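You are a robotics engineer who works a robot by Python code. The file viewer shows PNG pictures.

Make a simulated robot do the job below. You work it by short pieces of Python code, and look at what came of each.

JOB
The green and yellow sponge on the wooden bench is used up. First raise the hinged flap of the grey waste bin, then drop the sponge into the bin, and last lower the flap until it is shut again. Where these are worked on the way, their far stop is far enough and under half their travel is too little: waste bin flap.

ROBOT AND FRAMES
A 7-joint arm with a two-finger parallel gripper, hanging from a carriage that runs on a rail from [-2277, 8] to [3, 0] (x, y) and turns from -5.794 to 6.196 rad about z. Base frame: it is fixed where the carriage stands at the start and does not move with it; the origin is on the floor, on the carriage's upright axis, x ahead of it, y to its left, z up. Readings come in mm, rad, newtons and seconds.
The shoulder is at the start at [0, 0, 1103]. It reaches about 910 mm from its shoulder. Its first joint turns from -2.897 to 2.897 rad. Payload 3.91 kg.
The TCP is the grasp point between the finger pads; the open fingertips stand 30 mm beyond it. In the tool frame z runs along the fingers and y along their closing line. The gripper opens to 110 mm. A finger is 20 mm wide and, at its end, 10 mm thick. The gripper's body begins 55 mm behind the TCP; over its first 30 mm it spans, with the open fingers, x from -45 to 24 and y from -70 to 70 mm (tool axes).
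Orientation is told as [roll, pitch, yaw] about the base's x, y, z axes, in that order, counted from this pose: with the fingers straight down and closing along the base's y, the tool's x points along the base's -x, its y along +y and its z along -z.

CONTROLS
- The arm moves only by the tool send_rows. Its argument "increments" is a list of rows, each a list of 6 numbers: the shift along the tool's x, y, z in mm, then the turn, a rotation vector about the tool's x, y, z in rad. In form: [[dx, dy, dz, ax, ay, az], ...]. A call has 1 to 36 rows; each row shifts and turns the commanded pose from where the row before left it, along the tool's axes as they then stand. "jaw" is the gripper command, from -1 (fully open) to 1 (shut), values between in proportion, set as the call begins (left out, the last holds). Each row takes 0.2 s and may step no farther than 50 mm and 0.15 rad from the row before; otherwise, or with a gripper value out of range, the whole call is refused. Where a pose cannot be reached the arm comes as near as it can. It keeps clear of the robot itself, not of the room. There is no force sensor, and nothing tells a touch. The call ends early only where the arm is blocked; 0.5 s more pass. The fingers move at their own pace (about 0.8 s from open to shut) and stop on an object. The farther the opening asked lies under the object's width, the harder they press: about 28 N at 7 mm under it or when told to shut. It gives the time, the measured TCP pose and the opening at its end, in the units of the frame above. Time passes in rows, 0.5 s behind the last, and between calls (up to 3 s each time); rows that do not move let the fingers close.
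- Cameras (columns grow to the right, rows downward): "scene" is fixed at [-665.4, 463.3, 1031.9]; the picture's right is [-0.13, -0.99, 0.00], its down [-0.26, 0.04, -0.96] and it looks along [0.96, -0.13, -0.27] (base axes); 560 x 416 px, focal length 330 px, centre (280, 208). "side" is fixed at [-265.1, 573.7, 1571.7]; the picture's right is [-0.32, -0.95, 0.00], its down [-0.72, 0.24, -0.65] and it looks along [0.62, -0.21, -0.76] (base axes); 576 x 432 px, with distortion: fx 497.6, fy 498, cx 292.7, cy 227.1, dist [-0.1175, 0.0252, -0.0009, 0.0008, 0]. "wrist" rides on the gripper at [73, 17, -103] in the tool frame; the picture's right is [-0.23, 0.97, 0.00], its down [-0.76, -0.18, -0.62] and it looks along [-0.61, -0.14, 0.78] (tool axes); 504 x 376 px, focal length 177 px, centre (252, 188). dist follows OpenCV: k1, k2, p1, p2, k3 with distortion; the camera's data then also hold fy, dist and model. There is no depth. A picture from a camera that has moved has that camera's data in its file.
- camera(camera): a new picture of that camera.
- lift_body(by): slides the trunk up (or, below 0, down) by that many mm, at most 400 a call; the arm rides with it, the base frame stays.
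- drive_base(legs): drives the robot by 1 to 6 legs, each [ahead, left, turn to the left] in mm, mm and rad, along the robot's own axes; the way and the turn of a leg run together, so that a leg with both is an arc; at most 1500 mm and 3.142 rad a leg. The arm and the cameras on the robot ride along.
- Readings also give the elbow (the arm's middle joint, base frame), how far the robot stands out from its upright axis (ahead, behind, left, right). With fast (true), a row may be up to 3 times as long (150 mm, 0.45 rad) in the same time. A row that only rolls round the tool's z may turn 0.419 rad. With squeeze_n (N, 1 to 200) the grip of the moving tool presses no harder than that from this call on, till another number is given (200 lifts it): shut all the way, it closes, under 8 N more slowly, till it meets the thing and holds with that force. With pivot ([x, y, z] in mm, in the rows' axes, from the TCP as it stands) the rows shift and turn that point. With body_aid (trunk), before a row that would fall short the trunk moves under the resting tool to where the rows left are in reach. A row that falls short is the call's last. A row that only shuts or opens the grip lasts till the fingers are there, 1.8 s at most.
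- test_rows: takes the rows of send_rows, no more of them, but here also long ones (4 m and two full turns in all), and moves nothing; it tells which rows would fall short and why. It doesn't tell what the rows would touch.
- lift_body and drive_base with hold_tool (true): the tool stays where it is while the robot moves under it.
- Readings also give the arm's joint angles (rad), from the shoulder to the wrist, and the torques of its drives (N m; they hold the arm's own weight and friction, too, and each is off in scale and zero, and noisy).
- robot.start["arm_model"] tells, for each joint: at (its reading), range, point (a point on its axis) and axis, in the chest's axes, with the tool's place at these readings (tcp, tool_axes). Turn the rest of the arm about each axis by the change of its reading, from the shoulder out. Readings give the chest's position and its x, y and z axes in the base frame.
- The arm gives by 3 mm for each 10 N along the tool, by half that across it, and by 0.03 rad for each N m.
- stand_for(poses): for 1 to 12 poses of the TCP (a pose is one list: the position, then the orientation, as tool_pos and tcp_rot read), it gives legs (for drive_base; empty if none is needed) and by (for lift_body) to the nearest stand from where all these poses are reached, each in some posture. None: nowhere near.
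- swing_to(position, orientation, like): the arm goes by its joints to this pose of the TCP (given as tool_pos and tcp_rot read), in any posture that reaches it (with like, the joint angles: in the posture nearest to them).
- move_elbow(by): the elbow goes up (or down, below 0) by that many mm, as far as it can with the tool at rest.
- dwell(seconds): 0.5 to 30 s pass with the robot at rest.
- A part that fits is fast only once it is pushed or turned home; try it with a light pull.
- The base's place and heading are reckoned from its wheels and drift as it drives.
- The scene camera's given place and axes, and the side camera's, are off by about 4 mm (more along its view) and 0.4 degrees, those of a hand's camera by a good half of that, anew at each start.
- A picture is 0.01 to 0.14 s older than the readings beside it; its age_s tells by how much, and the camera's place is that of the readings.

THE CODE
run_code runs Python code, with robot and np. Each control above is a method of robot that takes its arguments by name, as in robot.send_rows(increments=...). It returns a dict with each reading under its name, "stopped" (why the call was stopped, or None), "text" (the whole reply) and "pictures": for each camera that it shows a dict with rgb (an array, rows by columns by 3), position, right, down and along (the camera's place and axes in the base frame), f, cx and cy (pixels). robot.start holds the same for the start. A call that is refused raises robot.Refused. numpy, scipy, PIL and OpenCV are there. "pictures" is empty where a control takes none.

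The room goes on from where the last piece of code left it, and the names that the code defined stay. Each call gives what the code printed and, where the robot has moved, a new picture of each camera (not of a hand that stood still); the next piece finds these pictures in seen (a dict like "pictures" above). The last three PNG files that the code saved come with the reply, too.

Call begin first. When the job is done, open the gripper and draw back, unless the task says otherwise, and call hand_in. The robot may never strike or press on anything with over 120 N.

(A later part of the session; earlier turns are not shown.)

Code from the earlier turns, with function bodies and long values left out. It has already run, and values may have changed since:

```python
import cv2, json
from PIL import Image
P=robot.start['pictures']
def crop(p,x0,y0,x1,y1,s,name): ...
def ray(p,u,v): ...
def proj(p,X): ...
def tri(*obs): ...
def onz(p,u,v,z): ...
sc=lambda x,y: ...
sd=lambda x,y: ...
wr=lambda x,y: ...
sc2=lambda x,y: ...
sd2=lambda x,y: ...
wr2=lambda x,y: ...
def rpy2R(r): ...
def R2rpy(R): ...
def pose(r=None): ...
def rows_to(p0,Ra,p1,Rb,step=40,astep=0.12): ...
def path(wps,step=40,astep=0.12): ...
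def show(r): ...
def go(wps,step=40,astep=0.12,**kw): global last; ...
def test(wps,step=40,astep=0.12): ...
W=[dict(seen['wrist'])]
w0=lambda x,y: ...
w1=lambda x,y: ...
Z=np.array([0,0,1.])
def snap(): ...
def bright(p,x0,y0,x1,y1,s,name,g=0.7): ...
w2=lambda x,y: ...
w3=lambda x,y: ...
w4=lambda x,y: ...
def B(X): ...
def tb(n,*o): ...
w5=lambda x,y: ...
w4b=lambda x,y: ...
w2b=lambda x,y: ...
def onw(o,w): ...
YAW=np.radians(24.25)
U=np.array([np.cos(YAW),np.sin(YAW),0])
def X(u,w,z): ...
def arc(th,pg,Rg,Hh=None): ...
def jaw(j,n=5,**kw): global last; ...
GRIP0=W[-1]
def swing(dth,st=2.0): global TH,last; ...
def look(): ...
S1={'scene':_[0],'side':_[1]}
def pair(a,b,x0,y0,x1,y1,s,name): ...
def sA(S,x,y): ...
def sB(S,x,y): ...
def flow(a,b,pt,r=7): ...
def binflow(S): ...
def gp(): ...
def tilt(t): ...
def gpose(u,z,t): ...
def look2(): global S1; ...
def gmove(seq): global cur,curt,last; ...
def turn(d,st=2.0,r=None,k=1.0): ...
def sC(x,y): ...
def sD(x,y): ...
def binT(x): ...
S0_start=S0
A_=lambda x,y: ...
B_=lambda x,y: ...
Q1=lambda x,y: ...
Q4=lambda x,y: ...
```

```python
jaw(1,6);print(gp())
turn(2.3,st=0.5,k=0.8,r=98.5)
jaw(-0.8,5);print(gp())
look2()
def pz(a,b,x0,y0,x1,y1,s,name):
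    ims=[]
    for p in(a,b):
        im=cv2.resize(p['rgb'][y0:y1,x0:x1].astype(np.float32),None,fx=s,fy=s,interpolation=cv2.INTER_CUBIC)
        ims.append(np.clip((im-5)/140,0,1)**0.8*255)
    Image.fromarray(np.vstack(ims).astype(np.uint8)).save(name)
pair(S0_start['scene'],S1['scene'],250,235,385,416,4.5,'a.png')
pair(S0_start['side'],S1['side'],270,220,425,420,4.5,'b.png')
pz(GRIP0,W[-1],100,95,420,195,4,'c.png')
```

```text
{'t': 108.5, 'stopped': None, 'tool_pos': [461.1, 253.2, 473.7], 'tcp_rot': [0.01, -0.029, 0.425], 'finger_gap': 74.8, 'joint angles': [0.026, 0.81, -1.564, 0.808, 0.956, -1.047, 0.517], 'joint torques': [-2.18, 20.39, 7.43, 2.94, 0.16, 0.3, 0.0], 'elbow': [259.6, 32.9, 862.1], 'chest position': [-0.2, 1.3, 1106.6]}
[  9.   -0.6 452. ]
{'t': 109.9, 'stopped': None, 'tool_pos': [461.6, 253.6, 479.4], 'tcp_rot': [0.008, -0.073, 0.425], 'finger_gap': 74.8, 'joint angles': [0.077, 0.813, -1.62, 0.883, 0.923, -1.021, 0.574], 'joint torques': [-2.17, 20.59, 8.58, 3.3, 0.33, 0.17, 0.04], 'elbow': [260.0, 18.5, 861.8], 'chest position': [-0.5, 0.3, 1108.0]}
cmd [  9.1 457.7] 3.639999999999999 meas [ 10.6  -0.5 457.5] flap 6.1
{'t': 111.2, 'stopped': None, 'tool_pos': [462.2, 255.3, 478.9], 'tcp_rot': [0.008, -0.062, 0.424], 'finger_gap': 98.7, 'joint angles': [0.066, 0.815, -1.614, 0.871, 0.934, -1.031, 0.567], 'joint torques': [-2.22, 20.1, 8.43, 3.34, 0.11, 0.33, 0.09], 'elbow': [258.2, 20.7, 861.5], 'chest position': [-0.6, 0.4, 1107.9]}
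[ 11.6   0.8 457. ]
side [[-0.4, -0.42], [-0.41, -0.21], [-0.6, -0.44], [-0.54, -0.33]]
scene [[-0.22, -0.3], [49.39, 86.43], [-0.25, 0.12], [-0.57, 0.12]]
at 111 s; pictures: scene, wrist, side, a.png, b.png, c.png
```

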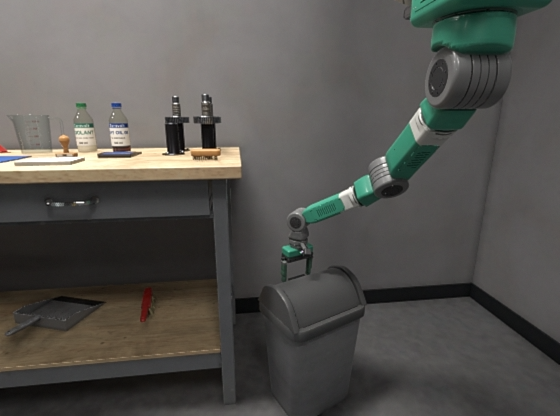

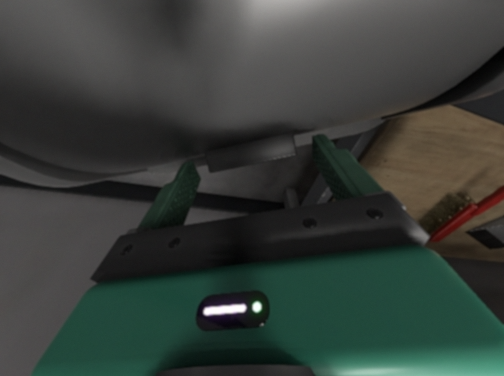

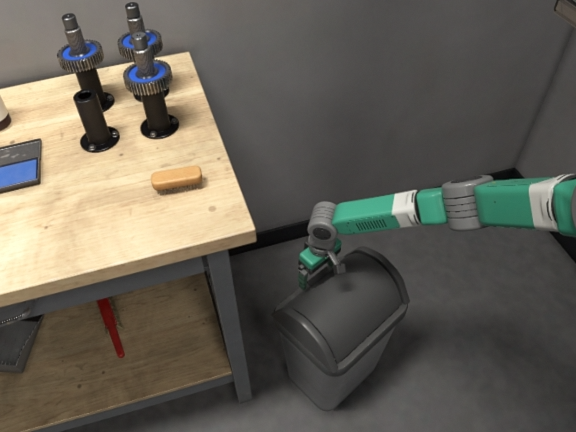

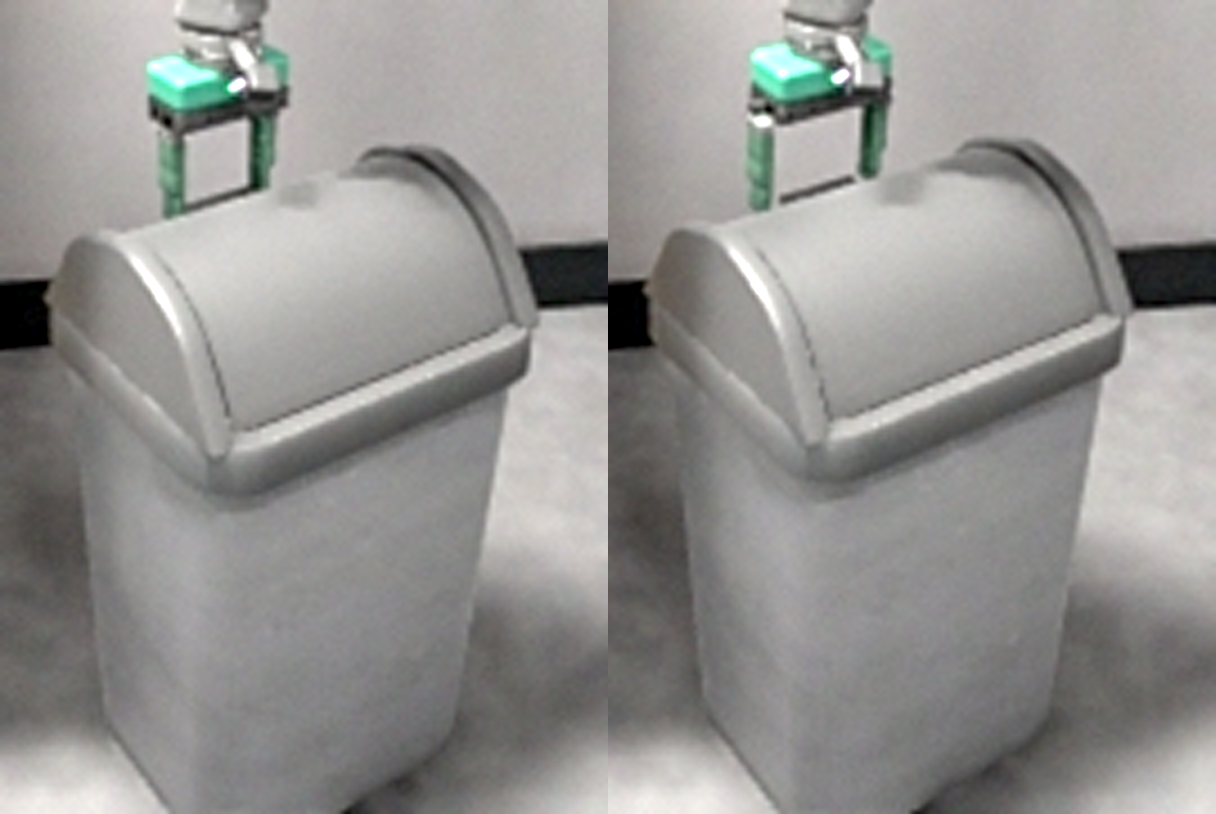

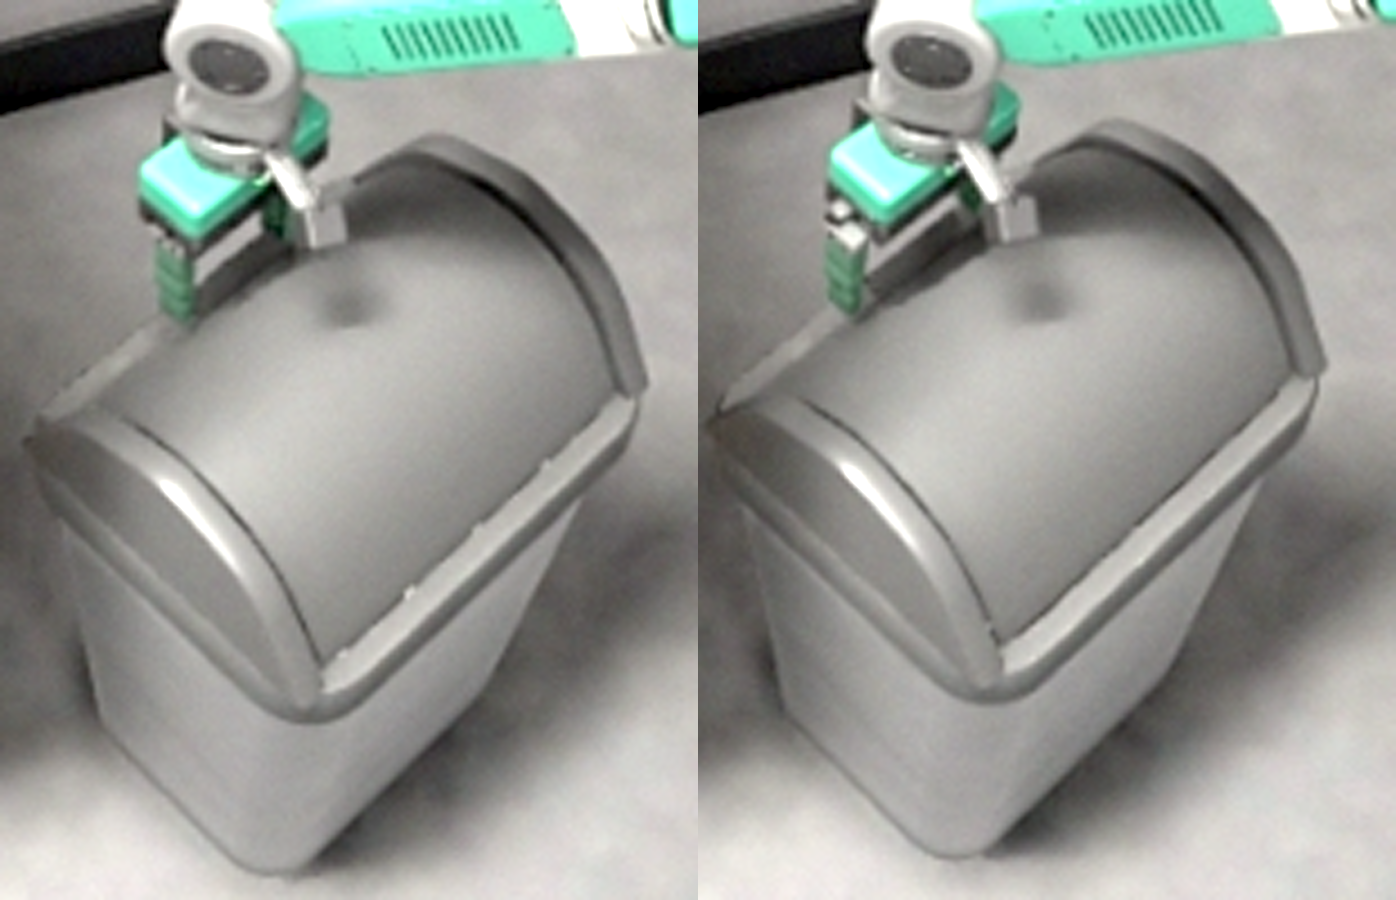

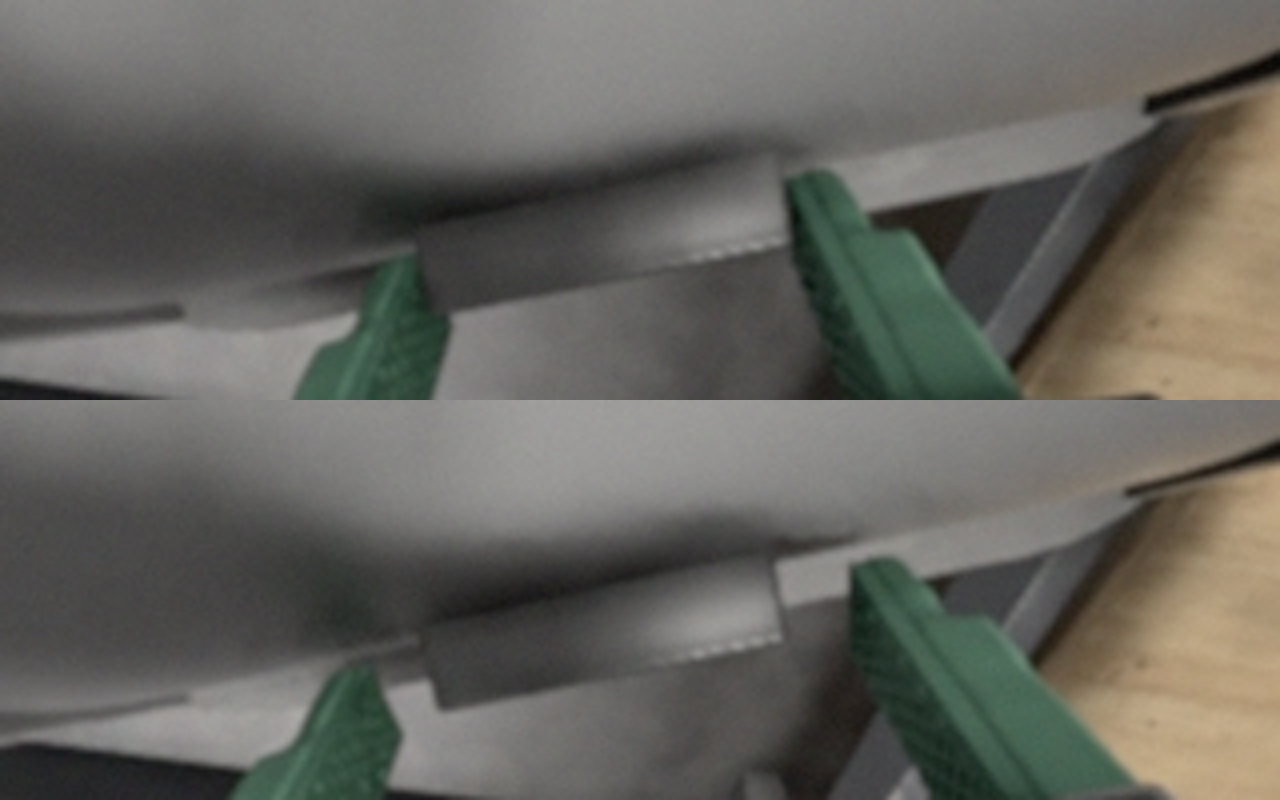

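```python
p,R=pose()
go([(p+60*Z+4*U,R)],step=15)
T0=np.array([449,246.5,444.]);Y0=np.radians(25.5);U0=np.array([np.cos(Y0),np.sin(Y0),0])
go([(T0+30*U0+120*Z,rpy2R([0,0,Y0+np.pi/2])),(np.array([478.5,260.3,547.3])+16.5*U,rpy2R([0.002,0,-2.693]))],astep=0.14,jaw=-1)
last=robot.dwell(seconds=1.0)
pe=snap()
pz(W[4],pe,140,85,400,185,4.5,'a.png')
print(B(W[4]['position']),B(pe['position']))
for nm,pt in(('tab L',(227,162)),('tab R',(285,151)),('cheek L',(156,147)),('cheek R',(365,102)),('rim L',(169,150)),('rim R',(350,110))):
    print(nm,flow(W[4],pe,pt,5))
```

```text
{'t': 112.6, 'stopped': None, 'tool_pos': [465.6, 254.0, 539.6], 'tcp_rot': [0.008, -0.062, 0.424], 'finger_gap': 98.7, 'joint angles': [0.194, 0.862, -1.623, 1.122, 0.894, -1.192, 0.644], 'joint torques': [-2.71, 19.8, 10.18, 3.25, 0.2, 0.32, 0.02], 'elbow': [270.5, -15.7, 874.5], 'chest position': [-0.5, 0.4, 1107.9]}
{'t': 117.9, 'stopped': None, 'tool_pos': [492.7, 267.7, 544.2], 'tcp_rot': [0.002, 0.0, -2.69], 'finger_gap': 110.0, 'joint angles': [0.0, 1.082, -1.868, 0.887, 1.333, -1.052, -2.567], 'joint torques': [-2.89, 23.14, 9.8, 0.63, 0.21, 0.25, 0.01], 'elbow': [306.0, 35.9, 929.8], 'chest position': [-0.1, 0.2, 1106.5]}
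[104.3 -17.6 650.6] [121.5 -14.2 649.1]
tab L [0.98 1.23]
tab R [1.5  0.91]
cheek L [0.56 0.6 ]
cheek R [0.29 2.83]
rim L [0.31 0.41]
rim R [1.25 3.96]
at 119 s; pictures: scene, wrist, side, a.png
```

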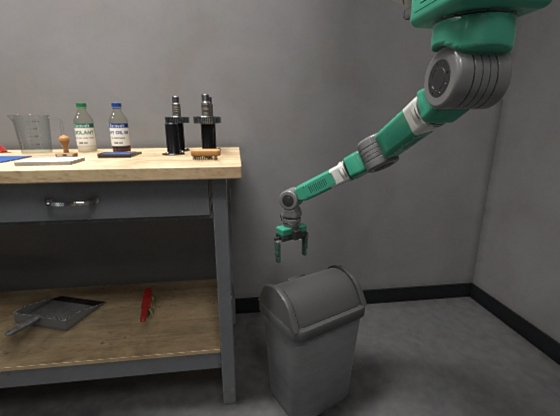

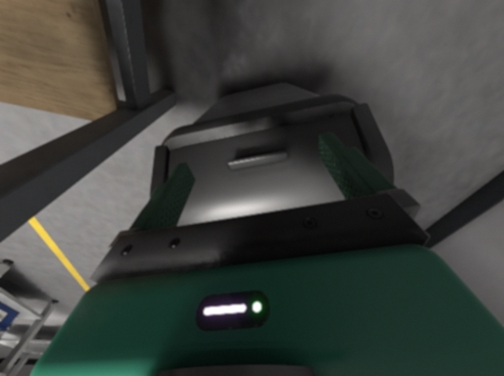

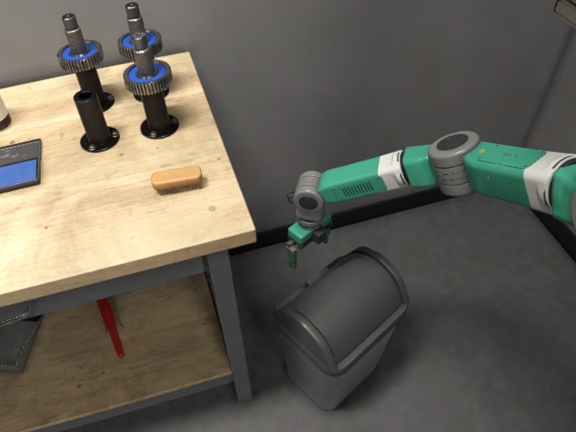

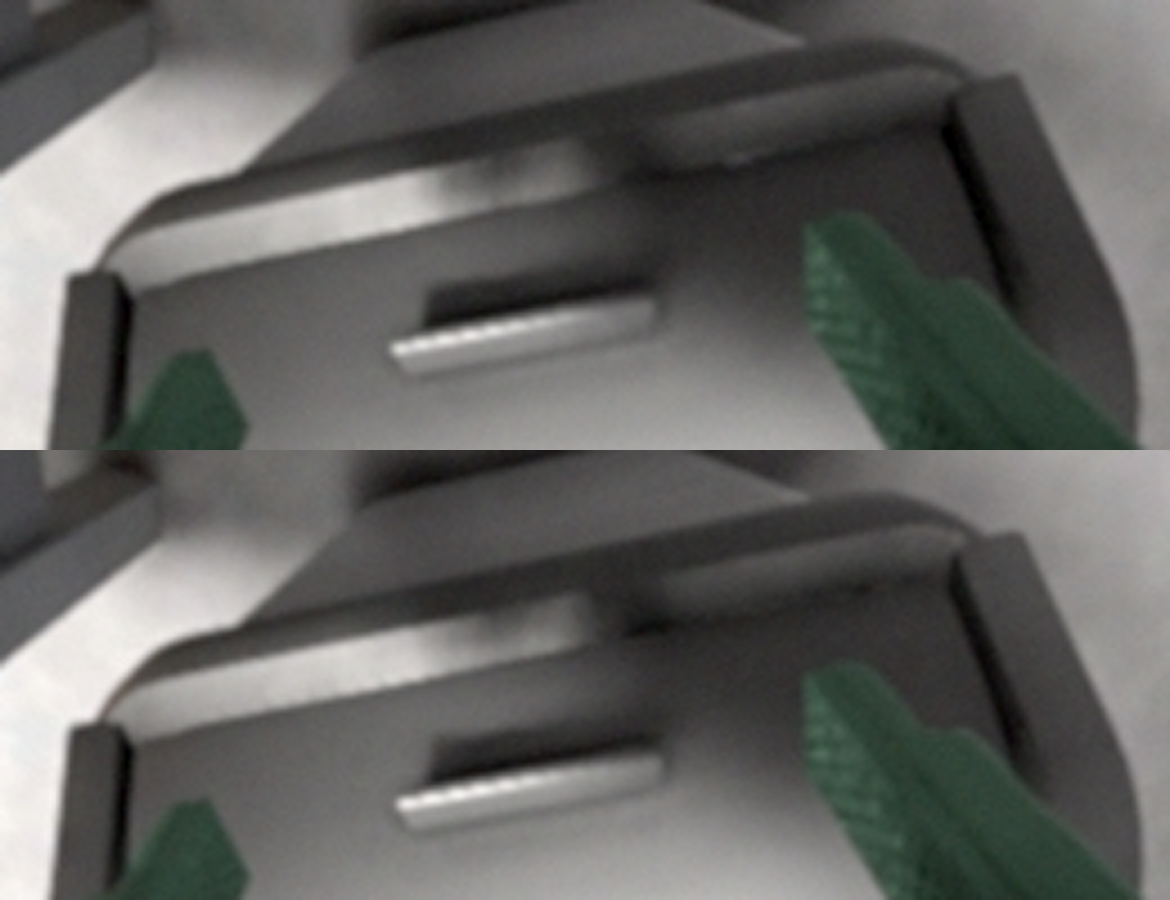

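```python
p,R=pose()
go([(p+120*Z-30*U,R),([430,170,880],rpy2R([0,0,YAW+np.pi/2]))],astep=0.14)
last=robot.dwell(seconds=3)
a=robot.camera(camera='scene')['pictures']['scene'];b=robot.camera(camera='side')['pictures']['side']
Image.fromarray(np.hstack([P['scene']['rgb'],a['rgb']])).save('a.png')
Image.fromarray(np.hstack([P['side']['rgb'],b['rgb']])).save('b.png')
pair(P['side'],b,265,235,425,420,4.5,'c.png')
```

```text
{'t': 122.6, 'stopped': None, 'tool_pos': [427.9, 171.7, 883.1], 'tcp_rot': [-0.006, 0.007, 1.992], 'finger_gap': 110.0, 'joint angles': [0.562, 1.536, -1.585, 1.932, 1.525, -1.571, -0.623], 'joint torques': [-1.55, 18.73, 13.99, 0.6, 0.06, 0.3, 0.01], 'elbow': [322.2, -154.5, 1090.2], 'chest position': [-1.0, -0.5, 1103.7]}
at 126 s; pictures: scene, wrist, side, a.png, b.png, c.png
```

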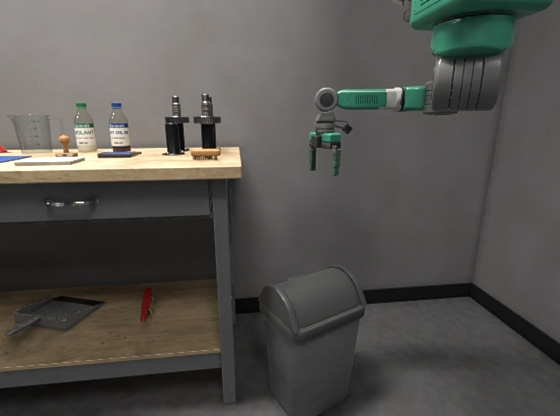

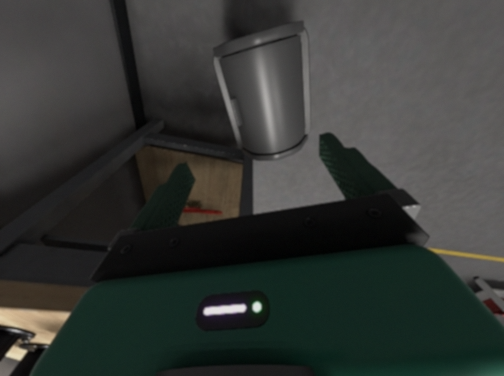

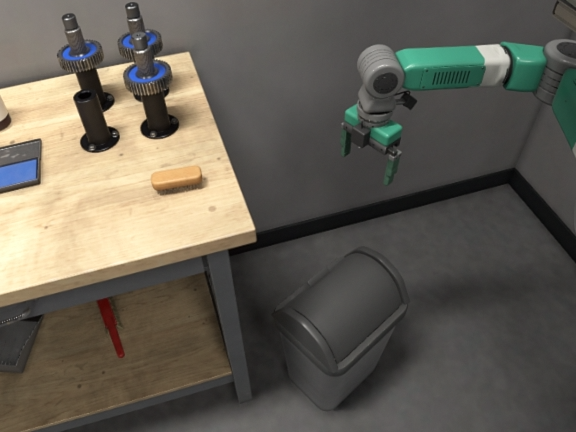

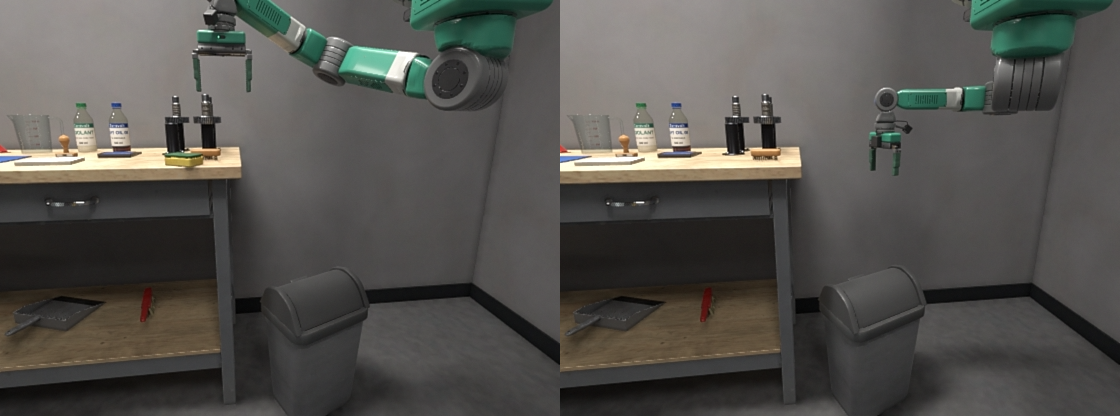

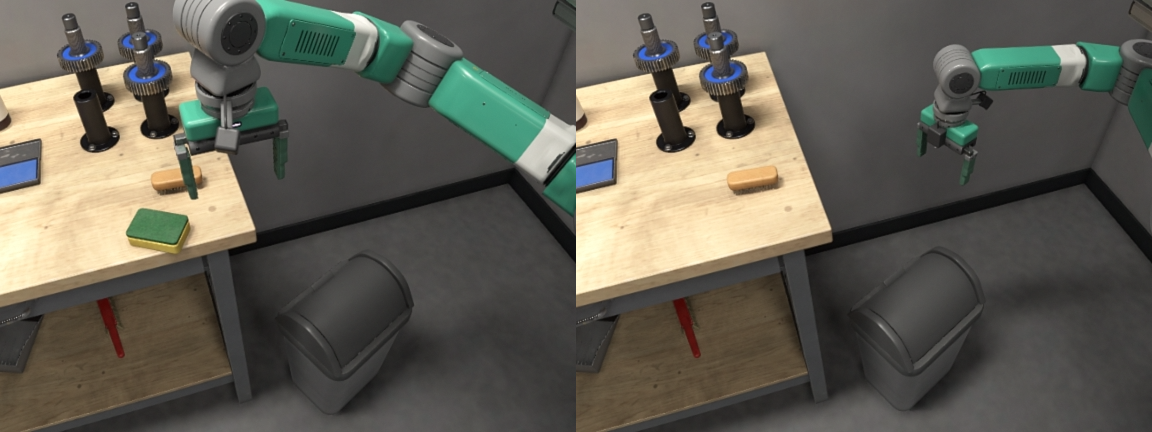

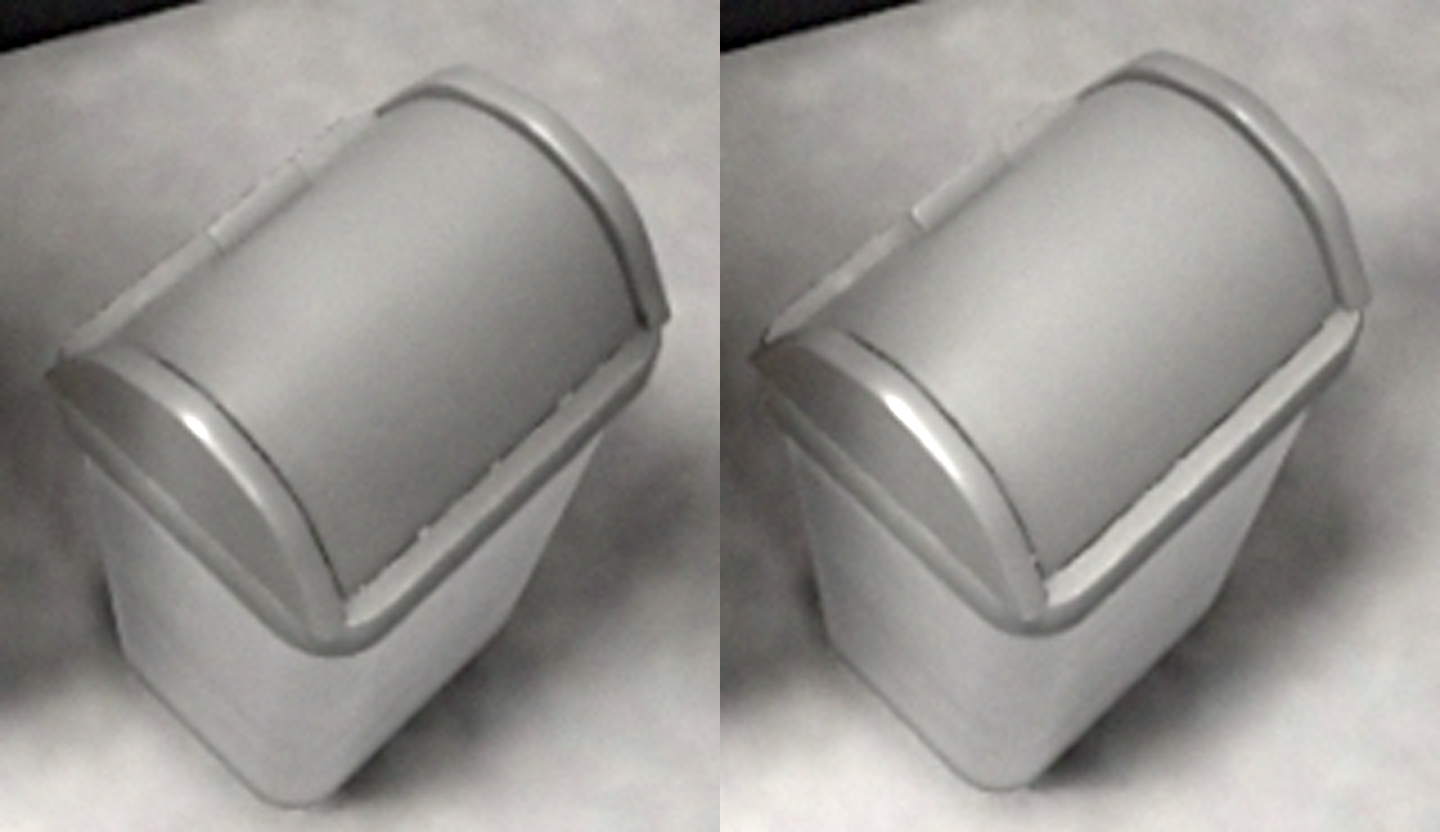

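Request:
hand_in()

```text
Handed in.
```

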